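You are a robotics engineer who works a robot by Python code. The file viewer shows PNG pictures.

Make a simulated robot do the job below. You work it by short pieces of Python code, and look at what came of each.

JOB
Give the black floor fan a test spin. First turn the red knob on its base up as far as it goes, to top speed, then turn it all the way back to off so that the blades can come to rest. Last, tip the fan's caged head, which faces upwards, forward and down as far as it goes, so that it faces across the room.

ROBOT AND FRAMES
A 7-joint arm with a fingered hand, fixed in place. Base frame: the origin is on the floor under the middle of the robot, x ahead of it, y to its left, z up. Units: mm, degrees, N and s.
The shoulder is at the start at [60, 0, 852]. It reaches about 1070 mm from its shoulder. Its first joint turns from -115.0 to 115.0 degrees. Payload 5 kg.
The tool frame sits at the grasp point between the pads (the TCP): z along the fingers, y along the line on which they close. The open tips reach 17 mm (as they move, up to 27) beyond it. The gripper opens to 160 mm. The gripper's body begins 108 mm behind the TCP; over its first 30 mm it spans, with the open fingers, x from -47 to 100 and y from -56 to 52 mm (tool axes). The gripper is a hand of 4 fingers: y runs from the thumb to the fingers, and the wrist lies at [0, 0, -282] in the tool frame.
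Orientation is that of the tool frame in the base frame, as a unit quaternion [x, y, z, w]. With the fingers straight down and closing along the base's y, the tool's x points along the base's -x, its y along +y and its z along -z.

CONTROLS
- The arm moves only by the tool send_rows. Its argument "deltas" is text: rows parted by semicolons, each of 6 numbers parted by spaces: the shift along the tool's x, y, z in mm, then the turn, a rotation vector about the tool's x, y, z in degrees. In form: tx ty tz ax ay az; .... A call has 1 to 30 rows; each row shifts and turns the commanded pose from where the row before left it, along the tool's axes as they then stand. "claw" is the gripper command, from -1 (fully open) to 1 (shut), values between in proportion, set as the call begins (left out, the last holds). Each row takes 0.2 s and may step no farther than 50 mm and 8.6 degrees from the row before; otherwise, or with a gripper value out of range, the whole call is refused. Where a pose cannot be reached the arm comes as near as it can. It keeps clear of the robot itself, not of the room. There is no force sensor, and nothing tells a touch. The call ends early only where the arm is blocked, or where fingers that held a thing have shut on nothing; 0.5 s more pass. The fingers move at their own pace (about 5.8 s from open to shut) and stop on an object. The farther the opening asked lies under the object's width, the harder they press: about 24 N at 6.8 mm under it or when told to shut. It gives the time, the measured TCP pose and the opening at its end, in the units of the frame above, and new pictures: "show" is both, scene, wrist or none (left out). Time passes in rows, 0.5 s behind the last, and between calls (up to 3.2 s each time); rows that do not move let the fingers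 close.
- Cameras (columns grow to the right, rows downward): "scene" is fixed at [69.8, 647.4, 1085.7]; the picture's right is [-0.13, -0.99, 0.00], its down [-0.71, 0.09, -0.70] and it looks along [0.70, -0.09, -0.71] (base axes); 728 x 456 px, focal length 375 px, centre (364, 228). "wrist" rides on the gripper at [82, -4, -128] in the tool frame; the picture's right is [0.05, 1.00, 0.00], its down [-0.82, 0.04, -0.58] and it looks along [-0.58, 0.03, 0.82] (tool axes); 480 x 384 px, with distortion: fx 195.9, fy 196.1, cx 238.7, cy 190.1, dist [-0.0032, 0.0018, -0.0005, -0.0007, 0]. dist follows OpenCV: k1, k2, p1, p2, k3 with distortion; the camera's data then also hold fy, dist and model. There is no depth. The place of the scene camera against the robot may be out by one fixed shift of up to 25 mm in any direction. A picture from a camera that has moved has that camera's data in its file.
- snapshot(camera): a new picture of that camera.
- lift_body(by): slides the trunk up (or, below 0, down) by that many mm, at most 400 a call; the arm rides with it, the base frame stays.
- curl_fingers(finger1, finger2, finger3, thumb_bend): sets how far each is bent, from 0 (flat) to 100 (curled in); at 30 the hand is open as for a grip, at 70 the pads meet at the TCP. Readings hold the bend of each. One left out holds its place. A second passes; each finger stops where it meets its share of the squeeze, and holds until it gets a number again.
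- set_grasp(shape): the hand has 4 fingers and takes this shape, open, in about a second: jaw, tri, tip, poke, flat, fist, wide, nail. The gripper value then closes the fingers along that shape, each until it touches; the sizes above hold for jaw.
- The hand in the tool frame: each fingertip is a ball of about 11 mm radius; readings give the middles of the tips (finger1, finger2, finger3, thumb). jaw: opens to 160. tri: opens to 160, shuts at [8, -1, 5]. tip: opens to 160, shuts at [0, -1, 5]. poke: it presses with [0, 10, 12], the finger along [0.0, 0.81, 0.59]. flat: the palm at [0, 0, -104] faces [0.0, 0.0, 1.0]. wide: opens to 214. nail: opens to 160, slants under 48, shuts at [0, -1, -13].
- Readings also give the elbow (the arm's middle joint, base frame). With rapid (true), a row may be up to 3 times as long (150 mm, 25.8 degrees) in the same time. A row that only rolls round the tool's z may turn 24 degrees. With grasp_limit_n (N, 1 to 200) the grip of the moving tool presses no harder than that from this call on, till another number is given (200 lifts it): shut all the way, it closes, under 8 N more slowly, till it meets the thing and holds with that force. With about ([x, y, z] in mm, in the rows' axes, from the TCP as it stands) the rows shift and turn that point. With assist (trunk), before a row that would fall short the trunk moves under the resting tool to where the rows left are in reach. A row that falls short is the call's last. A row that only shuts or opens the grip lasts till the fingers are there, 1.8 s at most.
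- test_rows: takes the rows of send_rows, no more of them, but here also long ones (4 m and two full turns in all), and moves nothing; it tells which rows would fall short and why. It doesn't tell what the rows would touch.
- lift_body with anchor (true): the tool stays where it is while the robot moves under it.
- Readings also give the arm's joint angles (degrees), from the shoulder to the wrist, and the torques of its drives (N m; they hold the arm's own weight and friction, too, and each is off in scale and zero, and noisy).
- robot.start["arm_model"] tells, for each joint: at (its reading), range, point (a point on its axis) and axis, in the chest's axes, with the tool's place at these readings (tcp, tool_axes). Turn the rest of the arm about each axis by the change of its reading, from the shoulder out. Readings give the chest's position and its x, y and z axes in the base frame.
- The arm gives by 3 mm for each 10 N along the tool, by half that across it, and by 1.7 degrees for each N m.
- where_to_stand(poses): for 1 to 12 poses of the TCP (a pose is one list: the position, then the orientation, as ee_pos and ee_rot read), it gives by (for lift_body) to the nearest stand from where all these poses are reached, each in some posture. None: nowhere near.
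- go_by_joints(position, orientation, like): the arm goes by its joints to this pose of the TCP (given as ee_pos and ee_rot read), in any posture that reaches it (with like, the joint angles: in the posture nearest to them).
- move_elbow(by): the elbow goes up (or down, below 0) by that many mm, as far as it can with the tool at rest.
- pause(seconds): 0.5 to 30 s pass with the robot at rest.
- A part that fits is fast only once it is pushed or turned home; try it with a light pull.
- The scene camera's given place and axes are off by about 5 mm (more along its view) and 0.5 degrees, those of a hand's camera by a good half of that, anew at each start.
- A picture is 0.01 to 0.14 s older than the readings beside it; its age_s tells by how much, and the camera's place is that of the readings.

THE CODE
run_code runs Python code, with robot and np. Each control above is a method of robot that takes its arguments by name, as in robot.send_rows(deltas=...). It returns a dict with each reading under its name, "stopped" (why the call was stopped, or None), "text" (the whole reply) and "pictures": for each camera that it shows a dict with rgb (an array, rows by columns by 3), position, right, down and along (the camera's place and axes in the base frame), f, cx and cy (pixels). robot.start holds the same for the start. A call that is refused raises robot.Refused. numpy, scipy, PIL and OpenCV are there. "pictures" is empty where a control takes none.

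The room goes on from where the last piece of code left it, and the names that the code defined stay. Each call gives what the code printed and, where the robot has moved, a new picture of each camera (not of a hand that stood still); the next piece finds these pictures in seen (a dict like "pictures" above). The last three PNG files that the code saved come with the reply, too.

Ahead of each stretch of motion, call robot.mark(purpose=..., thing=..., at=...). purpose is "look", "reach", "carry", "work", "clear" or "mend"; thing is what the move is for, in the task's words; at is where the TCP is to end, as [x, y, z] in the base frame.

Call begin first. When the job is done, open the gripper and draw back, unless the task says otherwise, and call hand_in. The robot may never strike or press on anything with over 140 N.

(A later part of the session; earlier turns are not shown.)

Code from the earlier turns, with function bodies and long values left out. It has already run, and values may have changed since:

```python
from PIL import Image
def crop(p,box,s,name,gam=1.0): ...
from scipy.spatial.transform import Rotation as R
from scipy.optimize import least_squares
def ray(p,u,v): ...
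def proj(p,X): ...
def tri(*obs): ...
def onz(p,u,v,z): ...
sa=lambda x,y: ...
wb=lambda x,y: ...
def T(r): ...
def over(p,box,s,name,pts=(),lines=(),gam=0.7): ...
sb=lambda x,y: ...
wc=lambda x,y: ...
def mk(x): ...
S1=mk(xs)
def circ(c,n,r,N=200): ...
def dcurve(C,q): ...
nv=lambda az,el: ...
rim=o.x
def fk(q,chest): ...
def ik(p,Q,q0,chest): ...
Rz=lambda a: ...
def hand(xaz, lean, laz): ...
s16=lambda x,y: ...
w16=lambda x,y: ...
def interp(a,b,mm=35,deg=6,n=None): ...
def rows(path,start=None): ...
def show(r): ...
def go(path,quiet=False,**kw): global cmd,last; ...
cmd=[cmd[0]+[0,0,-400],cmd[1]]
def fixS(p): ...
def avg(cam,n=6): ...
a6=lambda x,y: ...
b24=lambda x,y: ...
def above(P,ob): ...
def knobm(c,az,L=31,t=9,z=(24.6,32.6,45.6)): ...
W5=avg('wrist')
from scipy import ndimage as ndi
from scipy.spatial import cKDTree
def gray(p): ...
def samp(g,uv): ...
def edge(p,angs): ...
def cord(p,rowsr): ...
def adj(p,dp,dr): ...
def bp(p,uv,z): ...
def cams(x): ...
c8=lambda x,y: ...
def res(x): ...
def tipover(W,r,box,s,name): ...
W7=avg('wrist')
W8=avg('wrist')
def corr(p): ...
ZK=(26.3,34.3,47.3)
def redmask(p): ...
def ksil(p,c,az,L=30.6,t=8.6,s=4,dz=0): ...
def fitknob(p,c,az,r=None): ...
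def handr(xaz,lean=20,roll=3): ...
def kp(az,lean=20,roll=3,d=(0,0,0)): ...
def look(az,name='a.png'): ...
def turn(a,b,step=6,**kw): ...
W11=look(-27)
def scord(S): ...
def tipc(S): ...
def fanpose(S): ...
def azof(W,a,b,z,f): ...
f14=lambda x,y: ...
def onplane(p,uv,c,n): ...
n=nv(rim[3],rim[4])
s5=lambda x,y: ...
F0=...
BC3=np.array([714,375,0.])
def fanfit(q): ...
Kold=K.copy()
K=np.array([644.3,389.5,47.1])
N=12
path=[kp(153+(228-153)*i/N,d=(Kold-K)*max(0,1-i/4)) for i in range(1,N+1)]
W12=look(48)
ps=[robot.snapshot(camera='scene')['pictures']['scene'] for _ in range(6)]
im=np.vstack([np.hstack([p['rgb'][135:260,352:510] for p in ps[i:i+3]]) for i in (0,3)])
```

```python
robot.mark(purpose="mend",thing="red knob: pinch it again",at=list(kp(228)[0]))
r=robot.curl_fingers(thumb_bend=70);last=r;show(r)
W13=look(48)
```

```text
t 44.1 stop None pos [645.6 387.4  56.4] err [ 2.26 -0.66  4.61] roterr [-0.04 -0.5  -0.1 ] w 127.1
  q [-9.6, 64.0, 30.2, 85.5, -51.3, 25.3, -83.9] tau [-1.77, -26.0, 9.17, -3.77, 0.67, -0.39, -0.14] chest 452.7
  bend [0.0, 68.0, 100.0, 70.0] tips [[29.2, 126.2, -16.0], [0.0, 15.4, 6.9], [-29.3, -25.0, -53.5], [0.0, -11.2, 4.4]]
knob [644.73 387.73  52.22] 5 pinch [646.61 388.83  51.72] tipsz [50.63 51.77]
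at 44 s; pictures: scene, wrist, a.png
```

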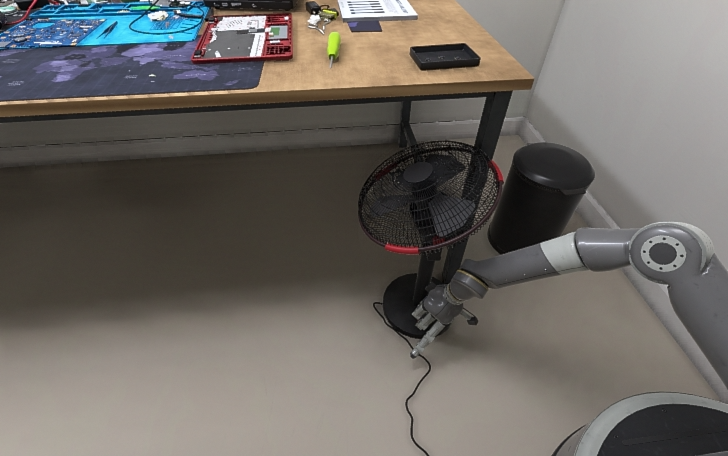

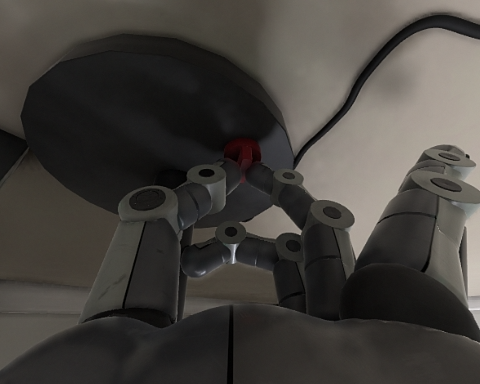

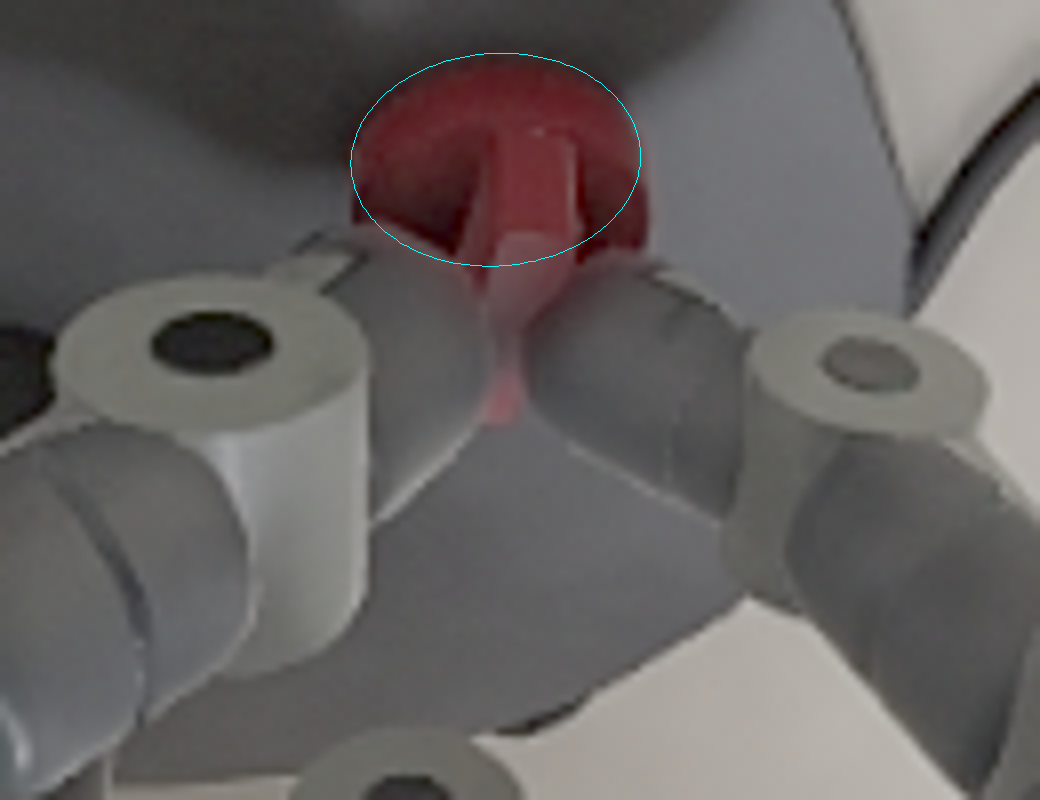

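```python
print('bar',azof(W13,(540,235),(492,425),47,c8))
K=np.array([644.3,390.2,47.1])
robot.mark(purpose="work",thing="red knob: turn back to off",at=list(kp(258,33,1)[0]))
N=7;path=[kp(228+30*i/N,20+13*min(1,i/6),3-2*i/N) for i in range(1,N+1)]
print(robot.test_rows(deltas=rows(path))['text'])
r=go(path)
W14=look(65)
def blades(name='b.png',n=4):
    ps=[robot.snapshot(camera='scene')['pictures']['scene'] for _ in range(n)]
    g=[ndi.gaussian_filter(gray(p)[150:250,370:500],1.5) for p in ps]
    print('ages',[p['age_s'] for p in ps],'diff',[round(float(np.abs(a-g[0]).mean()),2) for a in g[1:]])
    crop(ps[-1],(340,125,540,355),5,name,.6);return fixS(ps[-1])
S14=blades()
```

```text
bar 42.59952512964608
every row is in reach
fingertips at the last pose, as now bent (base frame): [[513.0, 381.0, 52.0], [629.0, 395.0, 47.0], [668.0, 379.0, 113.0], [655.0, 388.0, 49.0]]
t 45.7 stop None pos [646.2 388.   55. ] err [2.39 0.48 3.71] roterr [-0.43 -0.23 -0.14] w 125.5
  q [10.4, 77.3, 51.5, 85.5, -57.6, 27.0, -126.4] tau [-2.18, -24.38, 11.15, -0.34, 0.84, 0.17, -0.04] chest 452.7
  bend [0.0, 68.0, 100.0, 72.0] tips [[29.2, 126.2, -16.0], [0.0, 15.4, 6.9], [-29.3, -25.0, -53.5], [0.3, -9.4, 3.6]]
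knob [645.05 386.71  67.03] 11 pinch [646.72 390.65  50.79] tipsz [49.37 51.69]
ages [0.026, 0.036, 0.022, 0.032] diff [0.19, 3.92, 3.92]
at 46 s; pictures: scene, wrist, a.png, b.png
```

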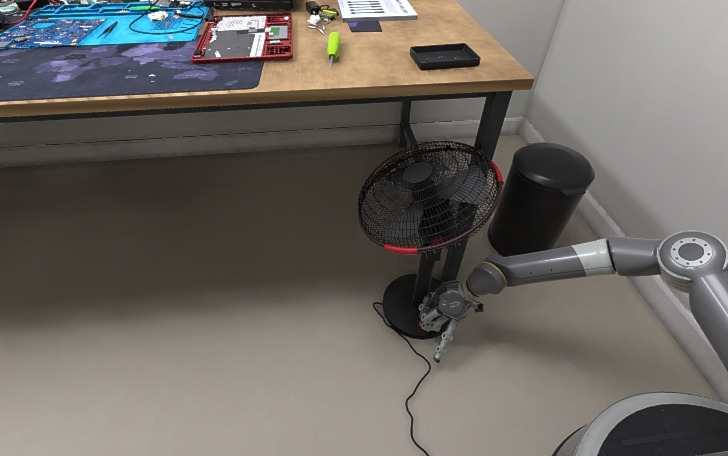

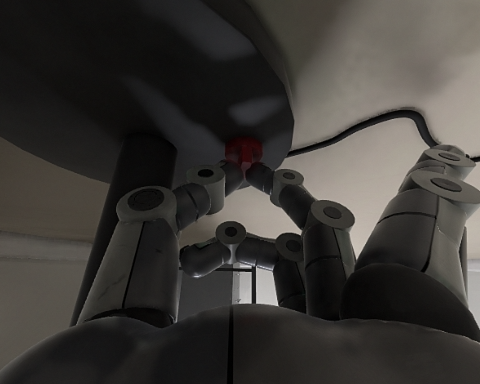

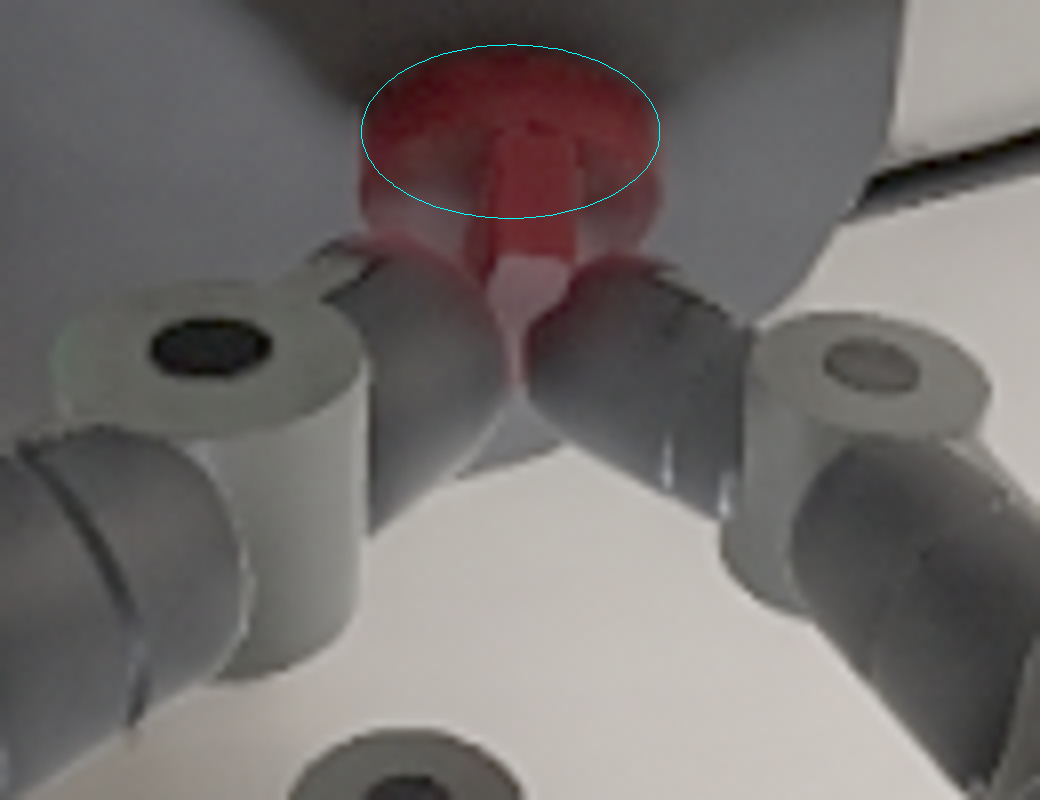

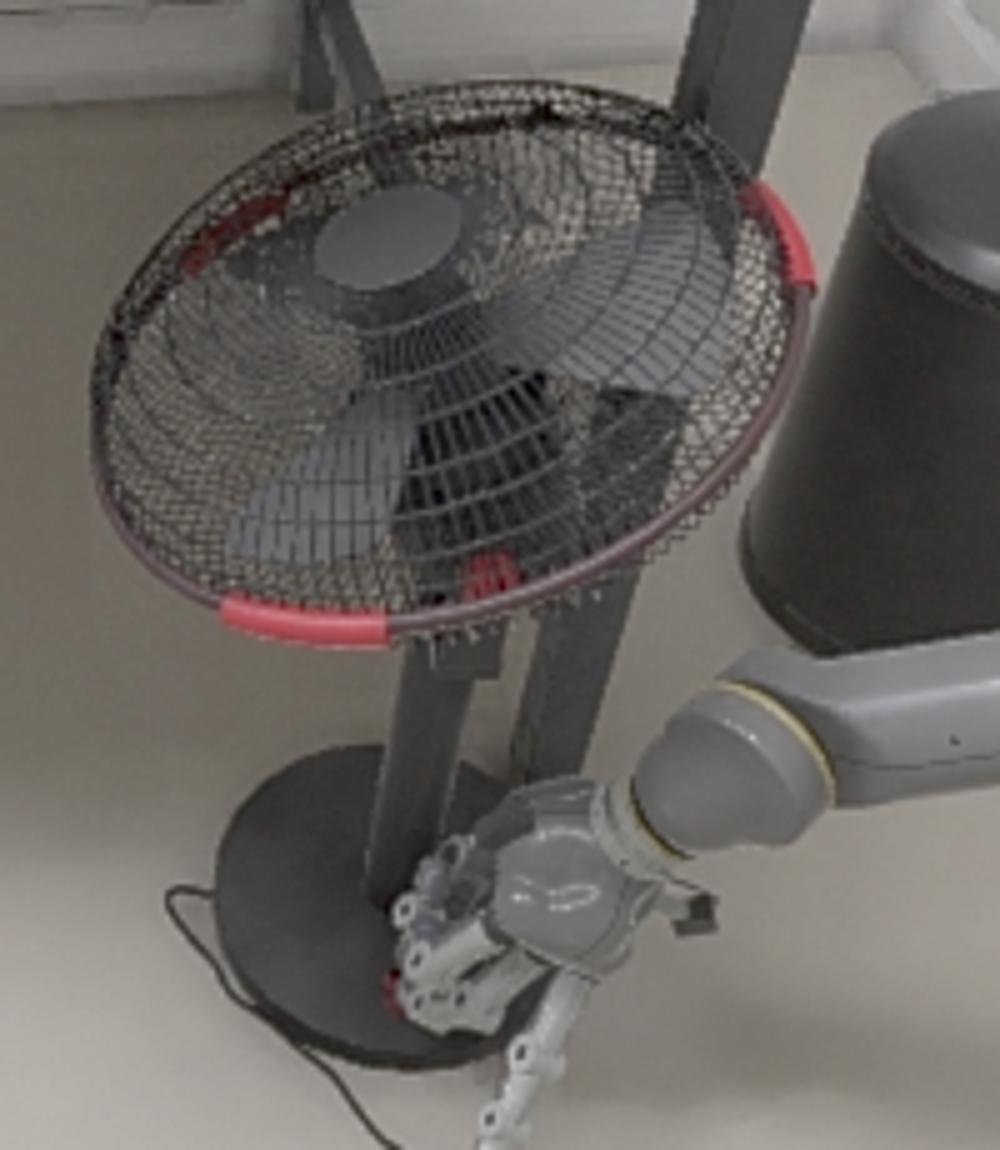

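```python
ps_top=ps
def fanpts(x,P): return Rz(x[2]).apply(np.atleast_2d(P)-BC3)+BC3+[x[0],x[1],0]
fx,_=fanfit([(221,605),(388,630),(801,283),(388,236)]);print(fx)
def ring(p):
    a=p['rgb'].astype(float);v=0
    for rr in (85,95,105,115,125):
        uv=proj(S1,fanpts(fx,circ(rim[:3]+8*nv(rim[3],rim[4]),nv(rim[3],rim[4]),rr,361)[:-1]));v=v+samp(a[...,2]-a[...,0],uv)
    return v
def phase(p):
    v=ring(p);z=((v-v.mean())*np.exp(3j*np.radians(np.arange(360)))).sum();return np.degrees(np.angle(z))/3
def speed(ps):
    ph=[phase(ps[0])]+[phase(b) for a,b in zip(ps,ps[1:]) if b['age_s']<a['age_s']]
    return np.array(ph),(np.diff(ph))%120
print('top',speed(ps_top))
def spd(n=16):
    ps=[robot.snapshot(camera='scene')['pictures']['scene'] for _ in range(n)];print('blades',speed(ps));return ps
ps=spd()
ims=[]
for az in (62,70,78):
    over(corr(W14),(220,130,270,185),8,'t.png',[],knobm([645.3,387.8],az,30.6,8.6,ZK)+knobm([645.3,387.8],az,30.6,8.6,(ZK[0],ZK[1],ZK[1]))[2:],.5);ims.append(np.array(Image.open('t.png')))
Image.fromarray(np.hstack(ims)).save('t.png')
```

```text
[ 4.27  8.21 -8.28]
top (array([ 38.03, -21.72,  37.36]), array([60.25, 59.08]))
blades (array([-4.54]), array([], dtype=float64))
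at 48 s; pictures: t.png
```

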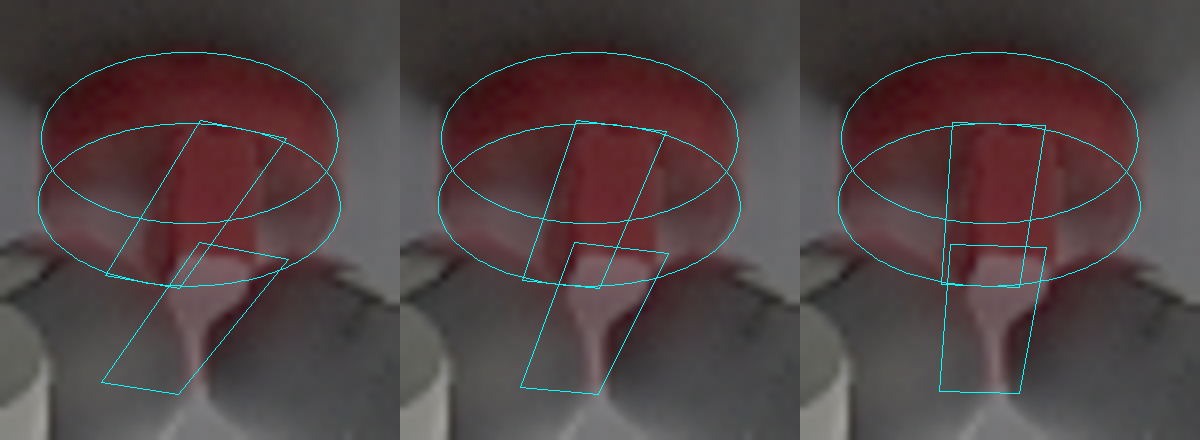

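```python
print([p['age_s'] for p in ps],[round(phase(p)) for p in ps])
r=robot.pause(seconds=0.5);last=r;show(r)
ps=spd(10);print([p['age_s'] for p in ps],[round(phase(p)) for p in ps])
```

```text
[0.034, 0.034, 0.034, 0.034, 0.034, 0.034, 0.034, 0.034, 0.034, 0.034, 0.034, 0.034, 0.034, 0.034, 0.034, 0.034] [-5, -4, -5, -4, -4, -5, -5, -4, -4, -4, -4, -4, -5, -4, -4, -5]
t 48.5 stop None pos [646.3 388.   55. ] err [2.49 0.48 3.71] roterr [-0.08 -0.27 -0.15] w 125.5
  q [10.5, 77.4, 51.6, 85.5, -57.6, 26.9, -126.4] tau [-1.07, -24.86, 11.61, -0.33, 0.74, 0.25, -0.05] chest 452.7
  bend [0.0, 68.0, 100.0, 73.0] tips [[29.2, 126.2, -16.0], [0.0, 15.4, 6.9], [-29.3, -25.0, -53.5], [0.3, -9.4, 3.6]]
blades (array([-3.75]), array([], dtype=float64))
[0.045, 0.045, 0.045, 0.045, 0.045, 0.045, 0.045, 0.045, 0.045, 0.045] [-4, -3, -4, -4, -4, -4, -4, -4, -4, -4]
at 49 s; pictures: scene, wrist
```

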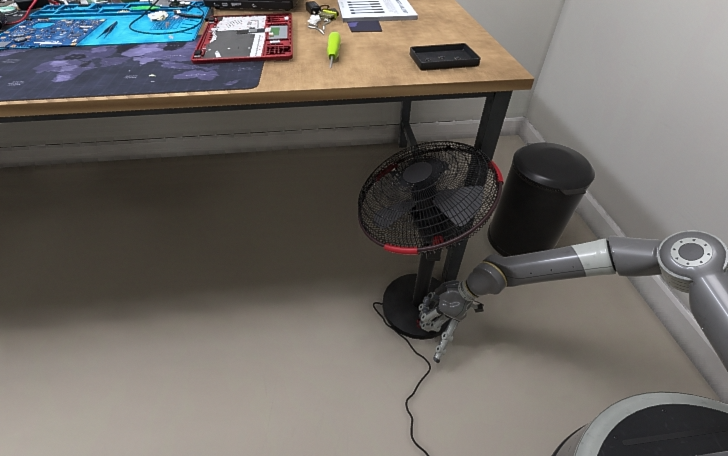

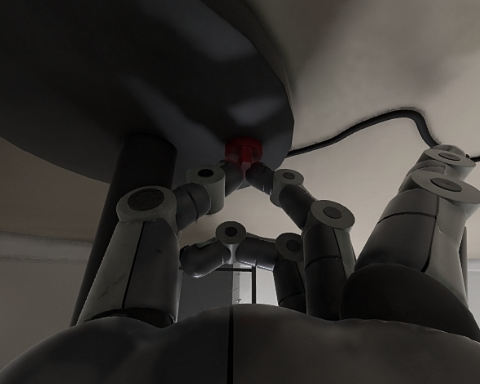

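```python
robot.mark(purpose="work",thing="red knob: turn back to its off stop",at=[652,376,52])
r=go([(cmd[0]+[2,0,3.3],cmd[1])])
r=robot.curl_fingers(finger2=64,thumb_bend=67);last=r;show(r)
W15=look(72)
```

```text
t 49.2 stop None pos [645.  389.3  58. ] err [-0.81  1.78  3.41] roterr [-0.17 -0.2  -0.04] w 120.3
  q [10.5, 77.2, 51.8, 85.6, -57.5, 27.3, -126.6] tau [0.36, -25.05, 10.88, -1.18, 0.39, -0.03, 0.0] chest 452.8
  bend [0.0, 69.0, 100.0, 75.0] tips [[29.2, 126.2, -16.0], [0.5, 13.4, 7.3], [-29.3, -25.0, -53.5], [-0.3, -5.5, 1.2]]
t 50.2 stop None pos [645.5 388.3  55.6] err [-0.31  0.78  1.01] roterr [-0.24 -0.12 -0.02] w 135.1
  q [10.6, 77.4, 51.8, 85.5, -57.5, 27.3, -126.8] tau [-0.38, -27.72, 12.14, -2.08, 0.37, -0.93, -0.05] chest 452.7
  bend [0.0, 64.0, 100.0, 67.0] tips [[29.2, 126.2, -16.0], [-0.4, 22.7, 7.5], [-29.3, -25.0, -53.5], [0.4, -18.7, 3.9]]
knob [645.09 387.07  82.92] 52 pinch [646.   390.96  51.4 ] tipsz [49.84 51.83]
at 50 s; pictures: scene, wrist, a.png
```

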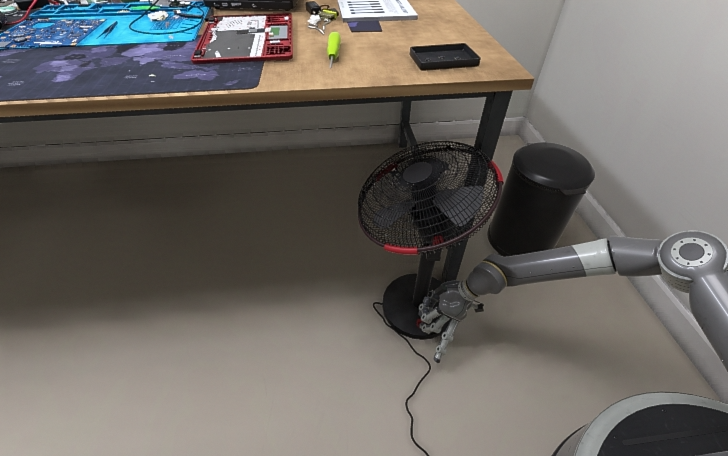

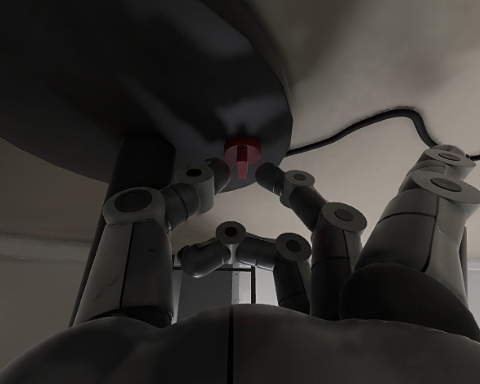

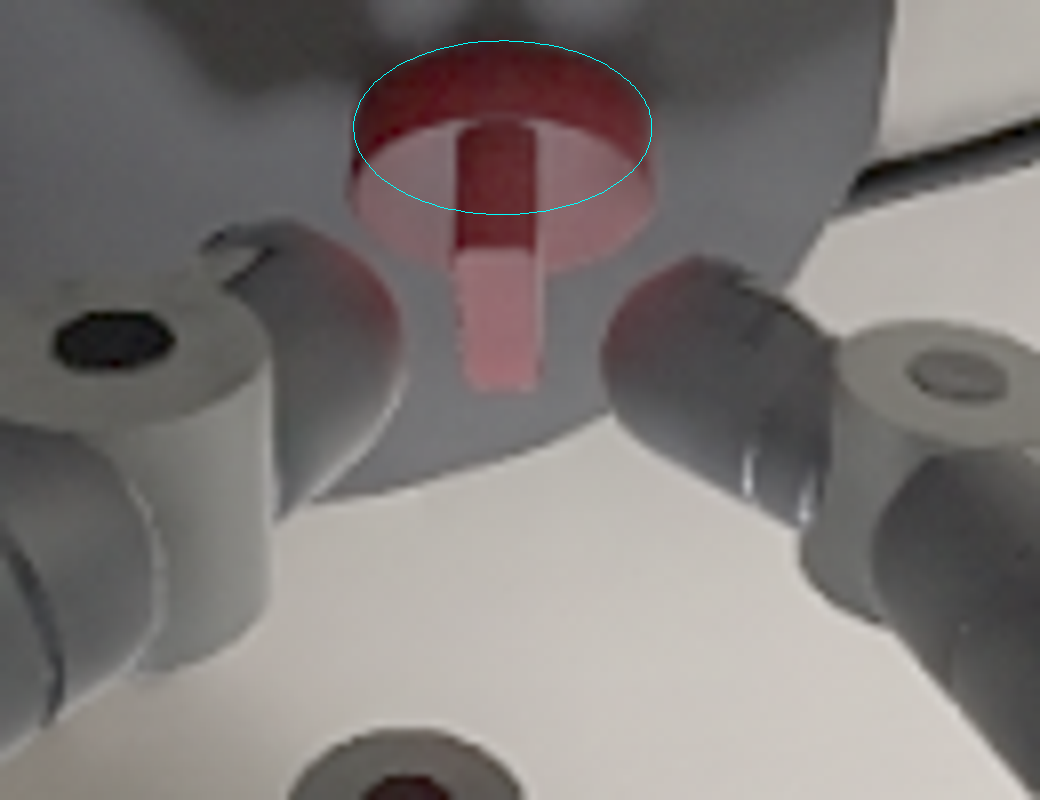

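```python
print('bar',azof(W15,(455,252),(468,388),47,c8),azof(W15,(535,252),(540,388),47,c8))
a=(cmd[0]+11.5*nv(260,0)+[0,0,-2.5],cmd[1]);b=(a[0]+10*nv(350,0),cmd[1])
r=go(interp(cmd,a,n=2)+interp(a,b,n=5))
W16=look(83)
```

```text
bar 82.62128569185818 83.61158611441319
t 52.0 stop None pos [653.3 373.9  53.6] err [-0.36 -0.56  1.51] roterr [-0.23  0.04  0.02] w 134.9
  q [12.2, 78.3, 52.5, 85.0, -57.3, 28.5, -129.4] tau [1.05, -28.86, 13.21, -3.52, 0.15, -1.14, -0.03] chest 452.7
  bend [0.0, 63.0, 100.0, 67.0] tips [[29.2, 126.2, -16.0], [-0.4, 24.6, 7.1], [-29.3, -25.0, -53.5], [0.4, -18.7, 3.9]]
knob [643.93 388.47  83.8 ] 17 pinch [653.79 376.56  49.4 ] tipsz [48.27 49.78]
at 52 s; pictures: scene, wrist, a.png
```

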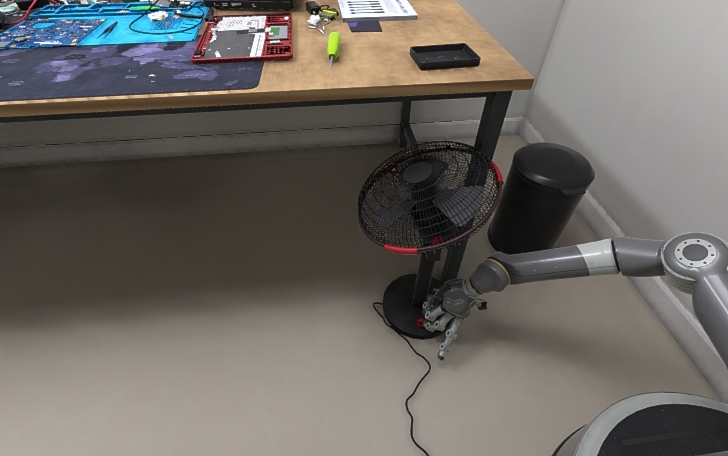

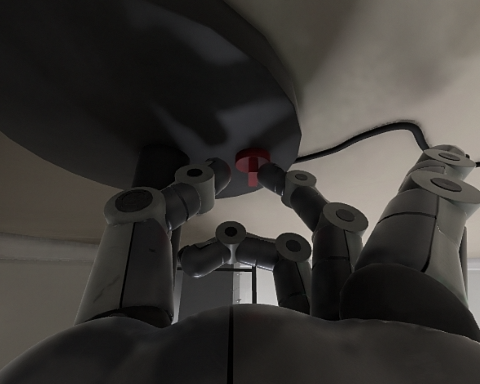

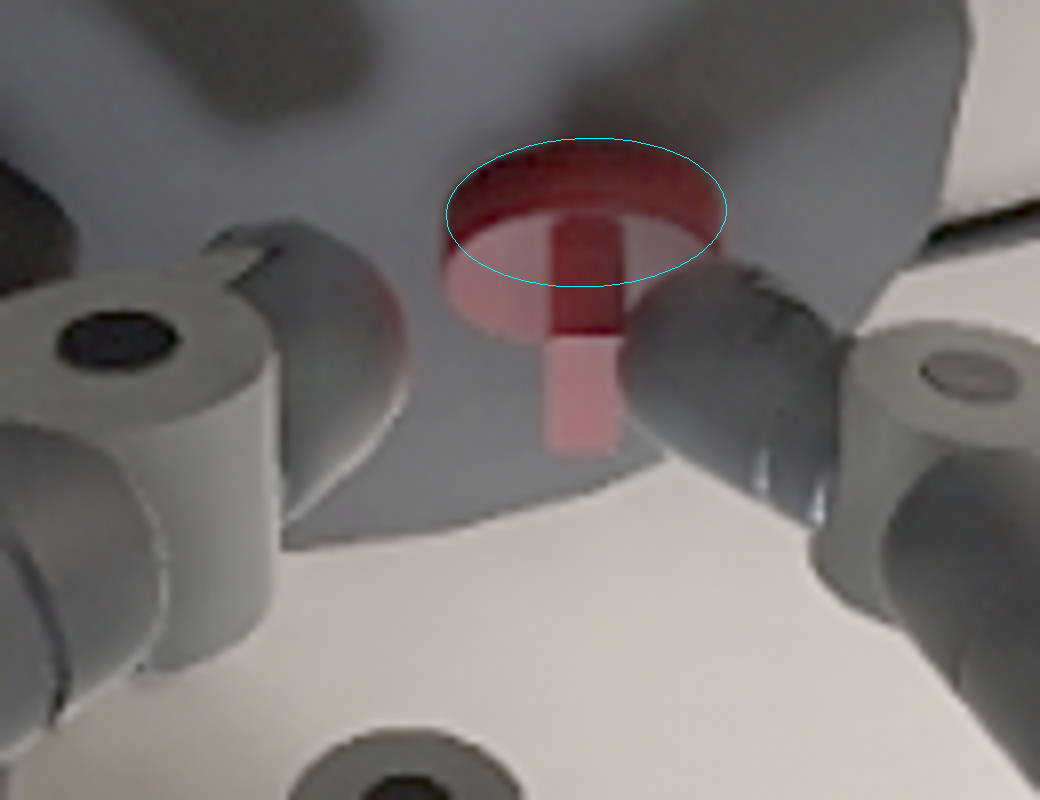

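```python
r=go(interp(cmd,(cmd[0]+4*nv(353,0),cmd[1]),n=2))
W17=look(83)
S17=blades()
```

```text
t 52.9 stop None pos [655.1 373.4  53.1] err [-2.53 -0.57  1.01] roterr [-0.23  0.17  0.16] w 134.9
  q [12.2, 78.7, 52.8, 84.2, -57.2, 29.3, -130.3] tau [2.55, -29.76, 13.66, -5.39, -0.05, -1.77, 0.01] chest 452.7
  bend [0.0, 65.0, 100.0, 67.0] tips [[29.2, 126.2, -16.0], [-0.3, 21.0, 6.1], [-29.3, -25.0, -53.5], [0.4, -18.7, 3.9]]
knob [650.21 387.61  84.06] 24 pinch [655.57 376.06  48.89] tipsz [48.54 49.24]
ages [0.046, 0.046, 0.046, 0.046] diff [0.18, 0.19, 0.18]
at 53 s; pictures: scene, wrist, a.png, b.png
```

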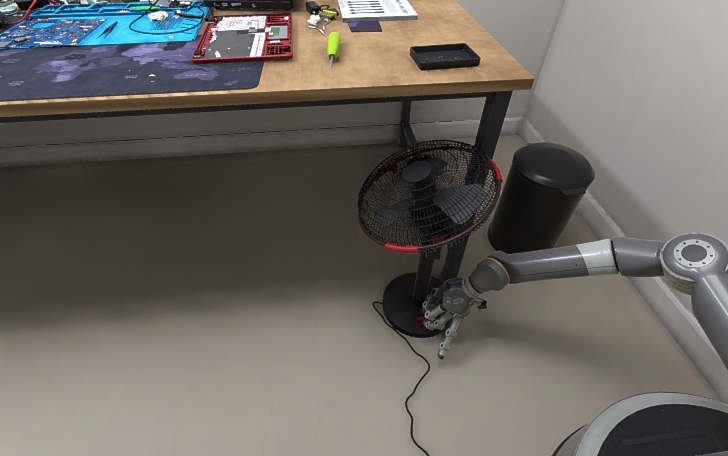

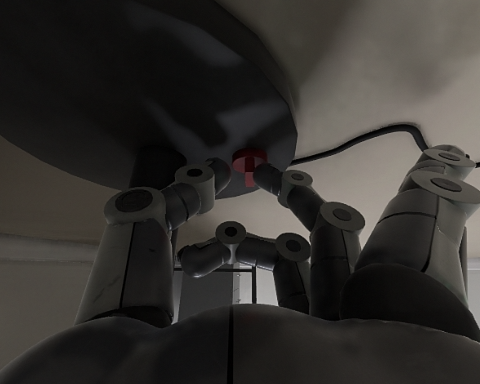

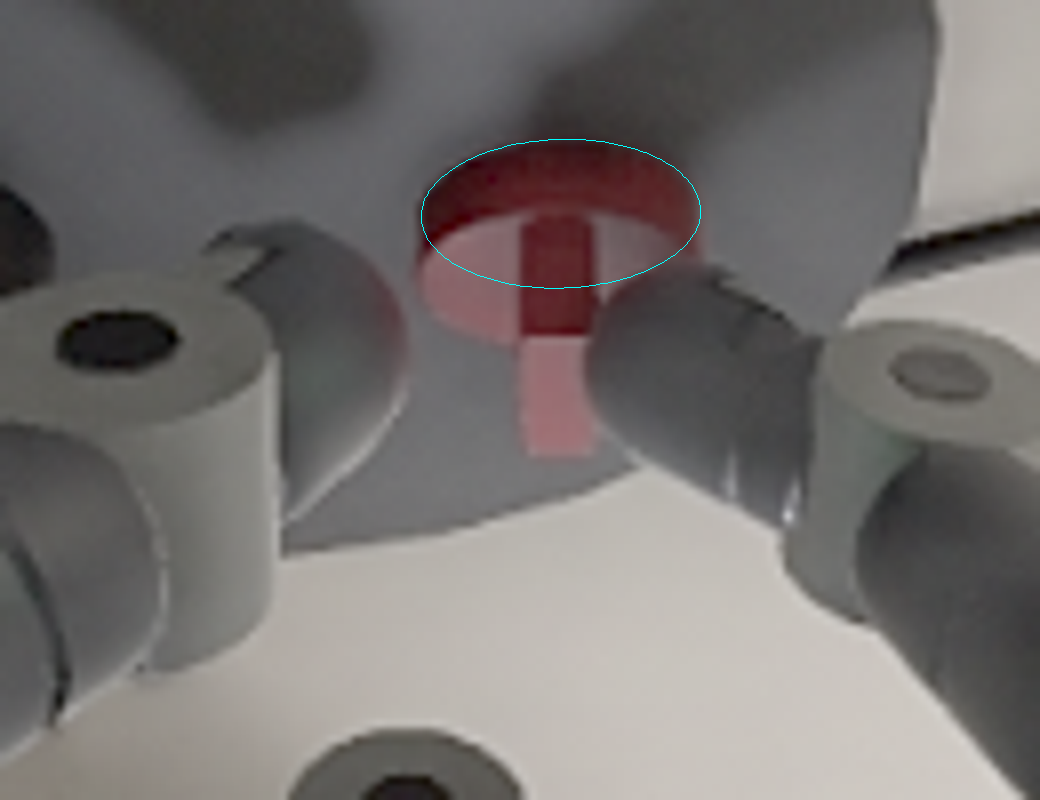

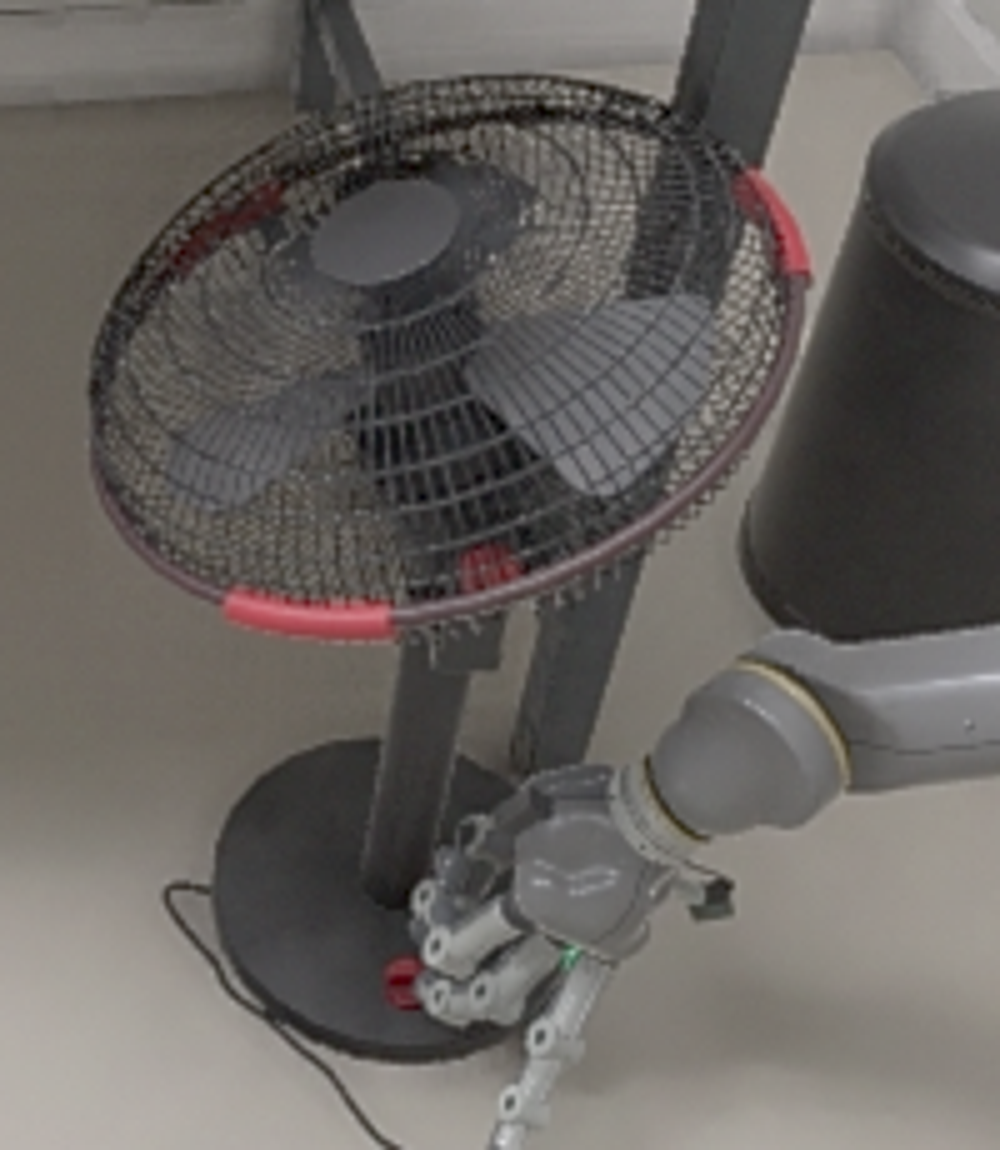

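```python
a=(cmd[0]+7*nv(173,0)+[0,0,1],cmd[1]);b=(a[0]+12*nv(260,0)+[0,0,18],cmd[1]);c=(b[0]+[-45,-5,25],handr(246,34,0))
robot.mark(purpose="clear",thing="red knob on the fan's base",at=list(c[0]))
r=go(interp(cmd,a,n=2)+interp(a,b,n=2)+interp(b,c,n=3))
W18=avg('wrist',3);S18=fixS(avg('scene',4))
print(proj(W18,[650,389,40]))
crop(S18,(340,125,540,355),5,'b.png',.6)
u,v=proj(W18,[650,389,40])[0].astype(int);box18=(u-35,v-30,u+35,v+30);crop(W18,box18,14,'a.png',.5)
```

```text
t 54.8 stop None pos [603.9 358.3  97.4] err [0.3  0.29 1.31] roterr [-0.31 -0.04  0.07] w 134.9
  q [4.4, 57.5, 35.7, 104.8, -52.9, 3.4, -94.4] tau [0.42, -25.02, 9.82, -4.86, 0.01, -1.14, -0.04] chest 452.7
  bend [0.0, 64.0, 100.0, 67.0] tips [[29.2, 126.2, -16.0], [0.1, 21.7, 5.8], [-29.3, -25.0, -53.5], [0.4, -18.7, 3.9]]
[[212.71 149.52]]
at 55 s; pictures: scene, wrist, b.png, a.png
```

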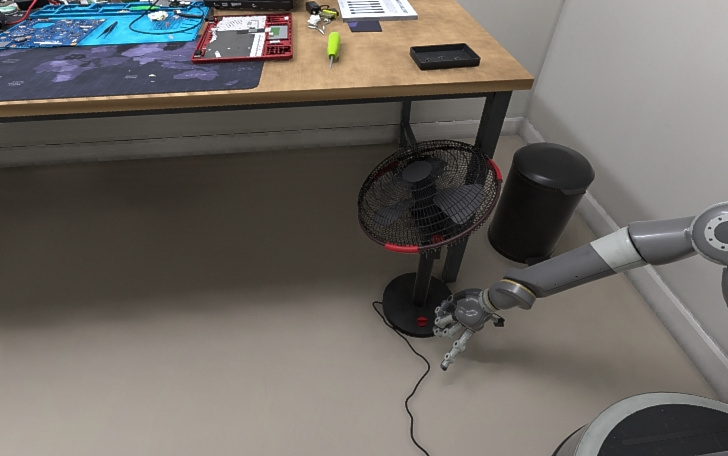

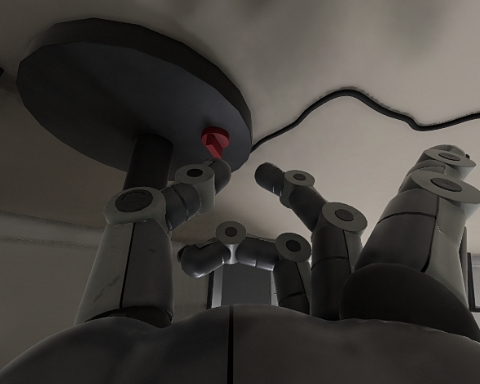

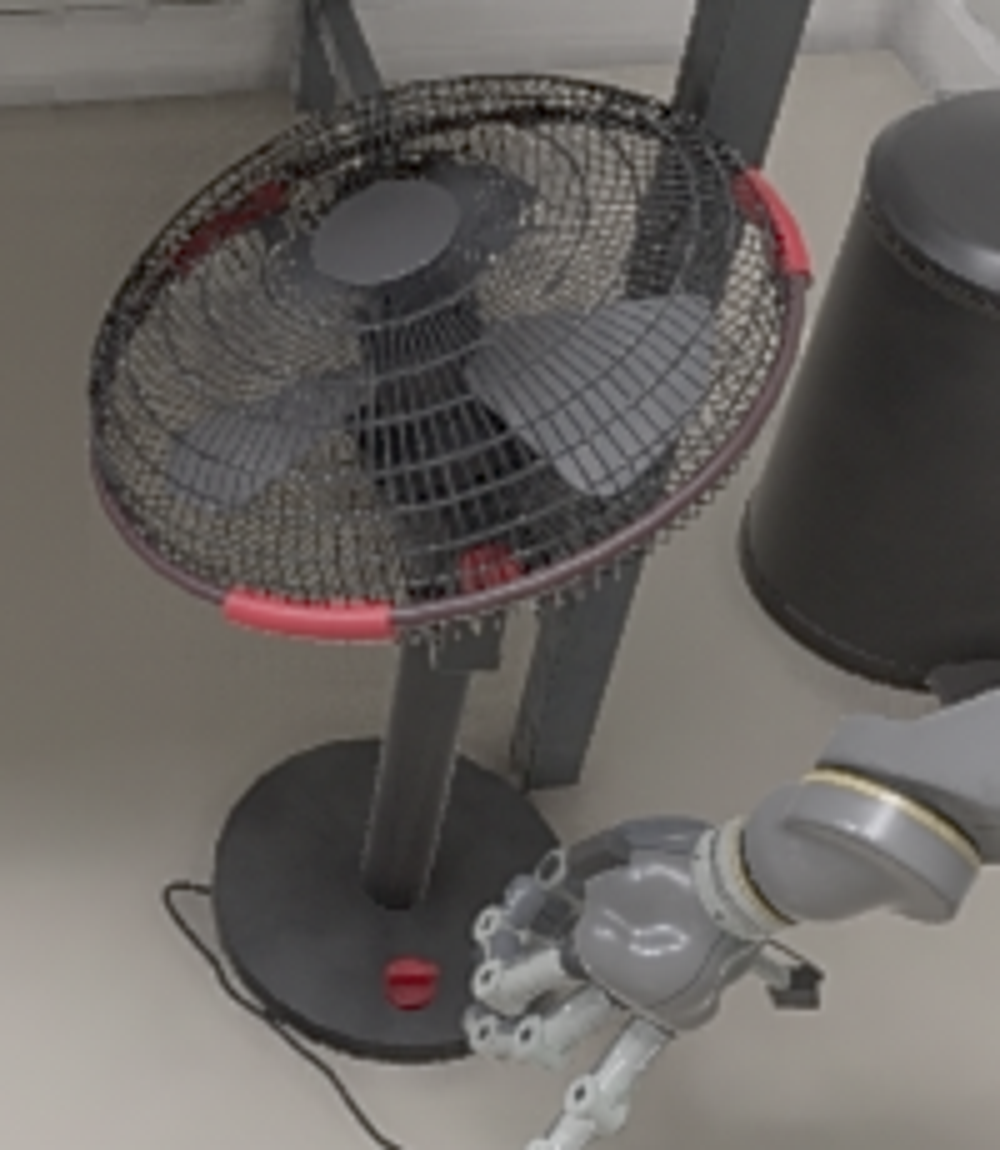

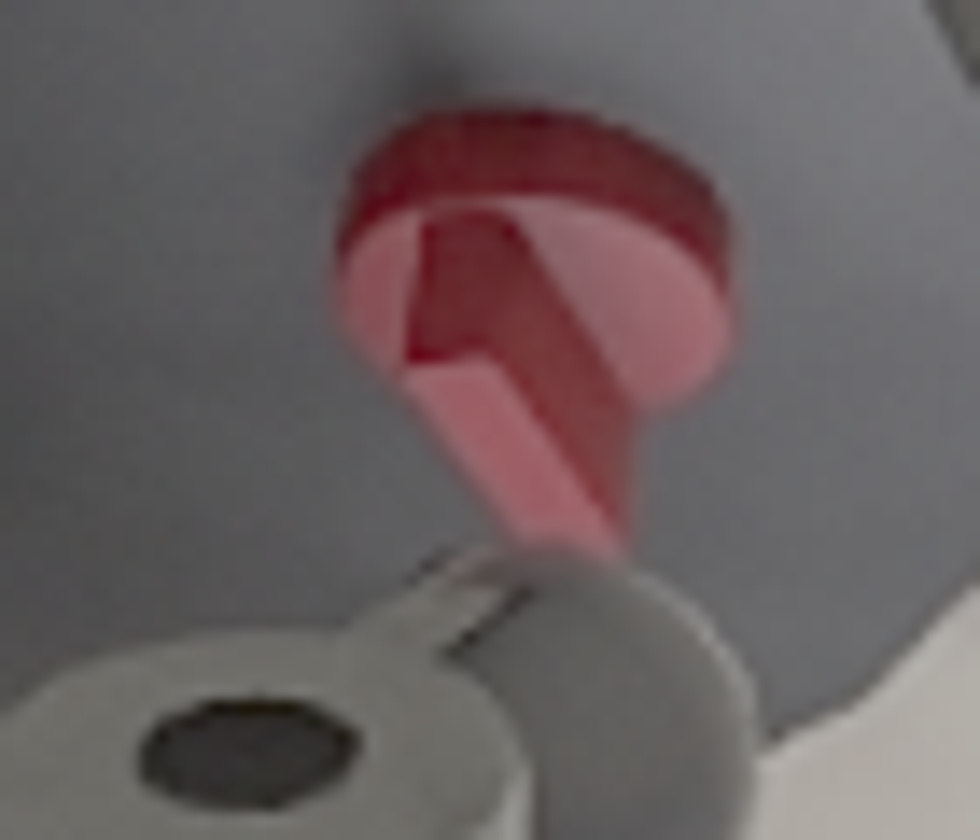

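```python
f18=lambda x,y:(box18[0]+x/14-.5,box18[1]+y/14-.5)
print('bar',azof(W18,(490,358),(628,555),47,f18),azof(W18,(402,375),(512,545),47,f18),fitknob(W18,np.array([650,389]),84,last))
fx,e=fanfit([(225,600),(393,622),(798,274),(385,232)]);print(fx,e)
PV=fanpts(fx,[711,374,391.5])[0];yaw=fx[2]-0.5;print(PV,yaw)
def headR(el):
    z=nv(yaw,0);y=nv(yaw+90,el);return R.from_matrix(np.c_[np.cross(y,z),y,z])
def hp(el,back,ax=101,x=0):
    Q=headR(el);return (PV+Q.apply([x,ax,-back]),Q)
pre=hp(68.5,250);print(pre[0],hp(68.5,112)[0],hp(0,112)[0])
from scipy.interpolate import CubicSpline
from scipy.spatial.transform import RotationSpline
def spline(ws,mm=42,deg=7.8):
    d=[max(np.linalg.norm(b[0]-a[0])/mm,np.degrees((b[1]*a[1].inv()).magnitude())/deg) for a,b in zip(ws,ws[1:])];t=np.r_[0,np.cumsum(d)]
    P=CubicSpline(t,[w[0] for w in ws],bc_type='natural');Q=RotationSpline(t,R.concatenate([w[1] for w in ws]))
    tt=np.linspace(0,t[-1],600);p=P(tt);q=Q(tt);s=np.r_[0,np.cumsum(np.maximum(np.linalg.norm(np.diff(p,axis=0),axis=1)/mm,np.degrees((q[1:]*q[:-1].inv()).magnitude())/deg))]
    N=int(np.ceil(s[-1]));ti=np.interp(np.linspace(0,s[-1],N+1)[1:],s,tt);return [(P(x),Q(x)) for x in ti]
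rv=(pre[1]*cmd[1].inv()).as_rotvec();print(np.degrees(rv),np.degrees(np.linalg.norm(rv)))
mid=(np.array([505,405,270.]),R.from_rotvec(rv*.5)*cmd[1]);print(mid[1].as_matrix().T)
path=spline([tuple(cmd),mid,pre])
def sim(path,q,cz=452.7,every=2):
    q=np.array(q,float)
    for i,(p,Q) in enumerate(path):
        q,e=ik(p,Q,q,np.array([0,0,cz]));P=fk(q,np.array([0,0,cz]))[2]
        if i%every==0 or i==len(path)-1: print(i,p.round(),q.round(),round(e,1),P[3].round(),P[5].round())
    return q
q=sim(path,last['joint angles'])
q=sim(interp(pre,hp(68.5,112))+[hp(e,112) for e in np.arange(60,-25,-8)],q)
print(len(path),robot.test_rows(deltas=rows(path))['text'])
```

```text
bar 84.0311837694958 80.45845091742825 (array([647.99, 385.38,  81.98]), np.float64(6.7869047719004225))
[ 9.11  7.99 -7.37] [ 0.24  0.63 -0.49 -0.01  0.42 -0.25 -0.14 -0.59]
[720.01 382.39 391.5 ] -7.873506551415571
[477.44 453.3  485.47] [614.14 434.4  485.47] [622.9  497.78 391.5 ]
[ 89.26 -14.02 -93.12] 129.75210267055272
[[-0.48  0.23 -0.85]
 [-0.39  0.81  0.44]
 [ 0.79  0.54 -0.3 ]]
0 [590. 363. 115.] [ -1.  52.  29. 111. -40. -11. -90.] 0.0 [387.  22. 662.] [508. 206. 334.]
2 [563. 374. 154.] [ -5.  47.  25. 122. -16. -32. -87.] 0.0 [363.  43. 693.] [444. 199. 339.]
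4 [539. 386. 194.] [ -6.  44.  28. 131.   4. -52. -82.] 0.0 [352.  50. 705.] [380. 206. 343.]
6 [518. 397. 237.] [ -8.  45.  34. 137.  23. -73. -74.] 0.0 [350.  61. 705.] [322. 227. 348.]
8 [501. 408. 282.] [-11.  46.  41. 138.  44. -92. -62.] 0.0 [348.  82. 701.] [272. 262. 357.]
10 [491. 419. 330.] [ -17.   46.   46.  136.   65. -109.  -48.] 0.0 [336. 112. 703.] [235. 309. 375.]
12 [484. 430. 380.] [ -24.   44.   48.  131.   85. -120.  -34.] 0.0 [308. 145. 715.] [211. 365. 402.]
14 [480. 442. 432.] [ -33.   41.   46.  122.  102. -126.  -24.] 0.0 [274. 170. 729.] [199. 427. 438.]
16 [477. 453. 485.] [ -41.   38.   42.  110.  117. -132.  -17.] 0.0 [243. 191. 738.] [198. 492. 485.]
0 [512. 449. 485.] [ -36.   40.   43.  109.  111. -129.  -20.] 0.0 [261. 180. 733.] [232. 487. 485.]
2 [580. 439. 485.] [ -29.   42.   45.  105.  100. -122.  -28.] 0.0 [293. 160. 720.] [301. 478. 485.]
4 [616. 448. 479.] [ -27.   46.   45.  100.   95. -118.  -41.] 0.0 [311. 161. 702.] [337. 486. 479.]
6 [619. 470. 462.] [ -30.   50.   44.   96.   94. -120.  -57.] 0.0 [319. 180. 680.] [340. 508. 462.]
8 [621. 486. 439.] [ -32.   54.   43.   93.   93. -121.  -72.] 0.0 [326. 196. 658.] [342. 525. 439.]
10 [623. 496. 412.] [ -33.   57.   42.   90.   92. -122.  -87.] 0.0 [331. 209. 637.] [343. 534. 413.]
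12 [623. 498. 384.] [ -34.   60.   41.   89.   92. -123. -101.] 0.0 [335. 218. 619.] [344. 536. 385.]
14 [622. 492. 357.] [ -35.   62.   40.   90.   91. -124. -114.] 0.0 [339. 223. 605.] [343. 530. 357.]
17 every row is in reach
fingertips at the last pose, as now bent (base frame): [[470.0, 531.0, 593.0], [483.0, 462.0, 507.0], [419.0, 425.0, 474.0], [480.0, 447.0, 469.0]]
at 55 s; pictures: scene, wrist
```

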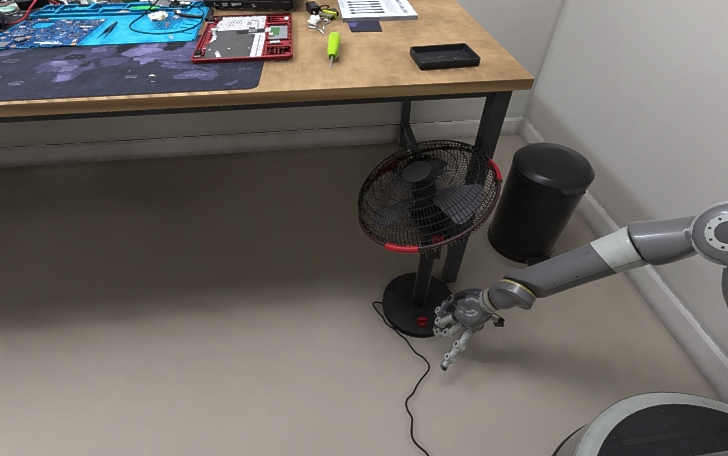

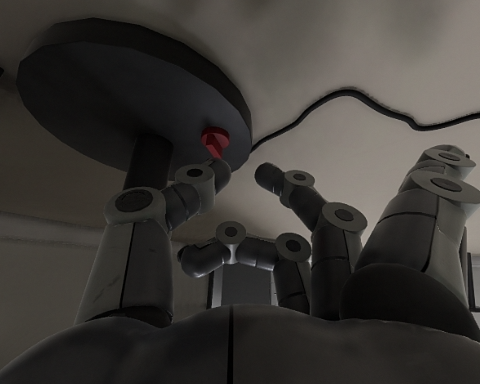

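```python
full=path+[hp(68.5,112)]+[hp(e,112) for e in np.arange(58,-25,-10)]
print(len(full),robot.test_rows(deltas=rows(full))['text'])
def cage(el):
    Q=headR(el);c=PV+Q.apply([0,101,0]);n=Q.apply([0,1,0])
    return np.vstack([circ(c+n*72*np.sin(a),n,172*np.cos(a),60) for a in np.radians(np.arange(-80,81,10))])
HP=np.array([[30,126,-16],[30,91,17],[-30,91,17],[0,-93,17],[30,50,27],[-30,50,27],[0,-50,27],[100,0,-120],[-50,-57,-108],[-50,57,-108]])
tree=cKDTree(np.r_[cage(68.5),[[723,383,z] for z in range(25,400,10)]])
cl=[round(tree.query(p+Q.apply(HP))[0].min()) for p,Q in path];print(cl,[round((p+Q.apply(HP))[:,2].min()) for p,Q in path[:3]])
assert min(cl)>35
robot.mark(purpose="reach",thing="the fan's caged head",at=list(hp(68.5,112)[0]))
r=go(path,claw=-1)
W19=avg('wrist',3)
```

```text
27 every row is in reach
fingertips at the last pose, as now bent (base frame): [[619.0, 599.0, 280.0], [630.0, 512.0, 347.0], [567.0, 488.0, 392.0], [623.0, 474.0, 362.0]]
[73, 86, 99, 114, 128, 142, 156, 150, 128, 106, 88, 72, 58, 49, 47, 54, 66] [77, 98, 120]
t 58.6 stop None pos [475.6 454.7 487.5] err [-1.84  1.4   2.03] roterr [-0.11 -0.07  0.07] w 159.7
  q [-42.4, 37.3, 40.2, 109.6, 117.3, -130.1, -18.1] tau [-0.37, -22.4, 4.32, -7.81, -1.53, -1.95, -0.03] chest 450.9
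  bend [30.0, 29.0, 30.0, 30.0] tips [[29.8, 90.8, 7.1], [0.2, 90.6, 7.3], [-29.4, 90.4, 5.8], [0.2, -92.8, 3.6]]
at 59 s; pictures: scene, wrist
```

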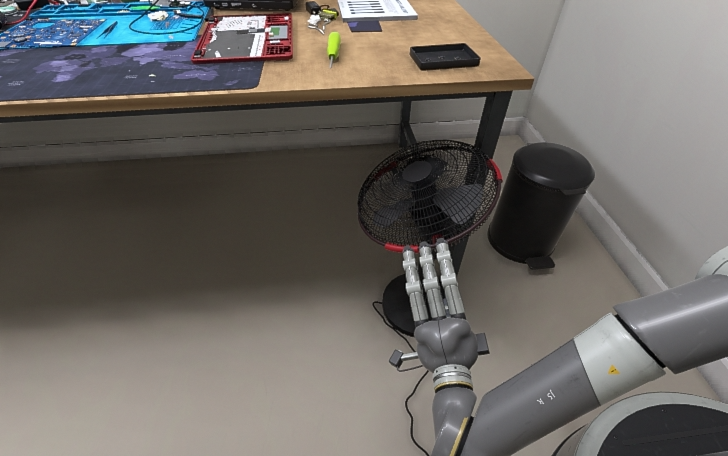

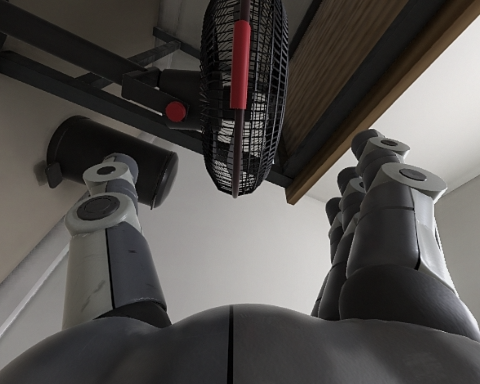

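```python
Q=headR(68.5);n=Q.apply([0,1,0]);c=PV+101*n
Wc=corr(W19)
over(Wc,(100,0,320,210),5,'a.png',[[PV+Q.apply([0,0,-t]) for t in (0,22,45,65)]],[circ(c,n,169),[[723.1,383,25],[723.1,383,400]]],.5)
crop(W19,(100,50,230,150),9,'b.png',.4)
over(Wc,(180,0,310,210),5,'c.png',[],[circ(c+n*h,n,rr) for h,rr in [(40,140),(54,110),(71,35),(-40,140),(-54,110)]],.5)
```

```text
at 59 s; pictures: a.png, b.png, c.png
```

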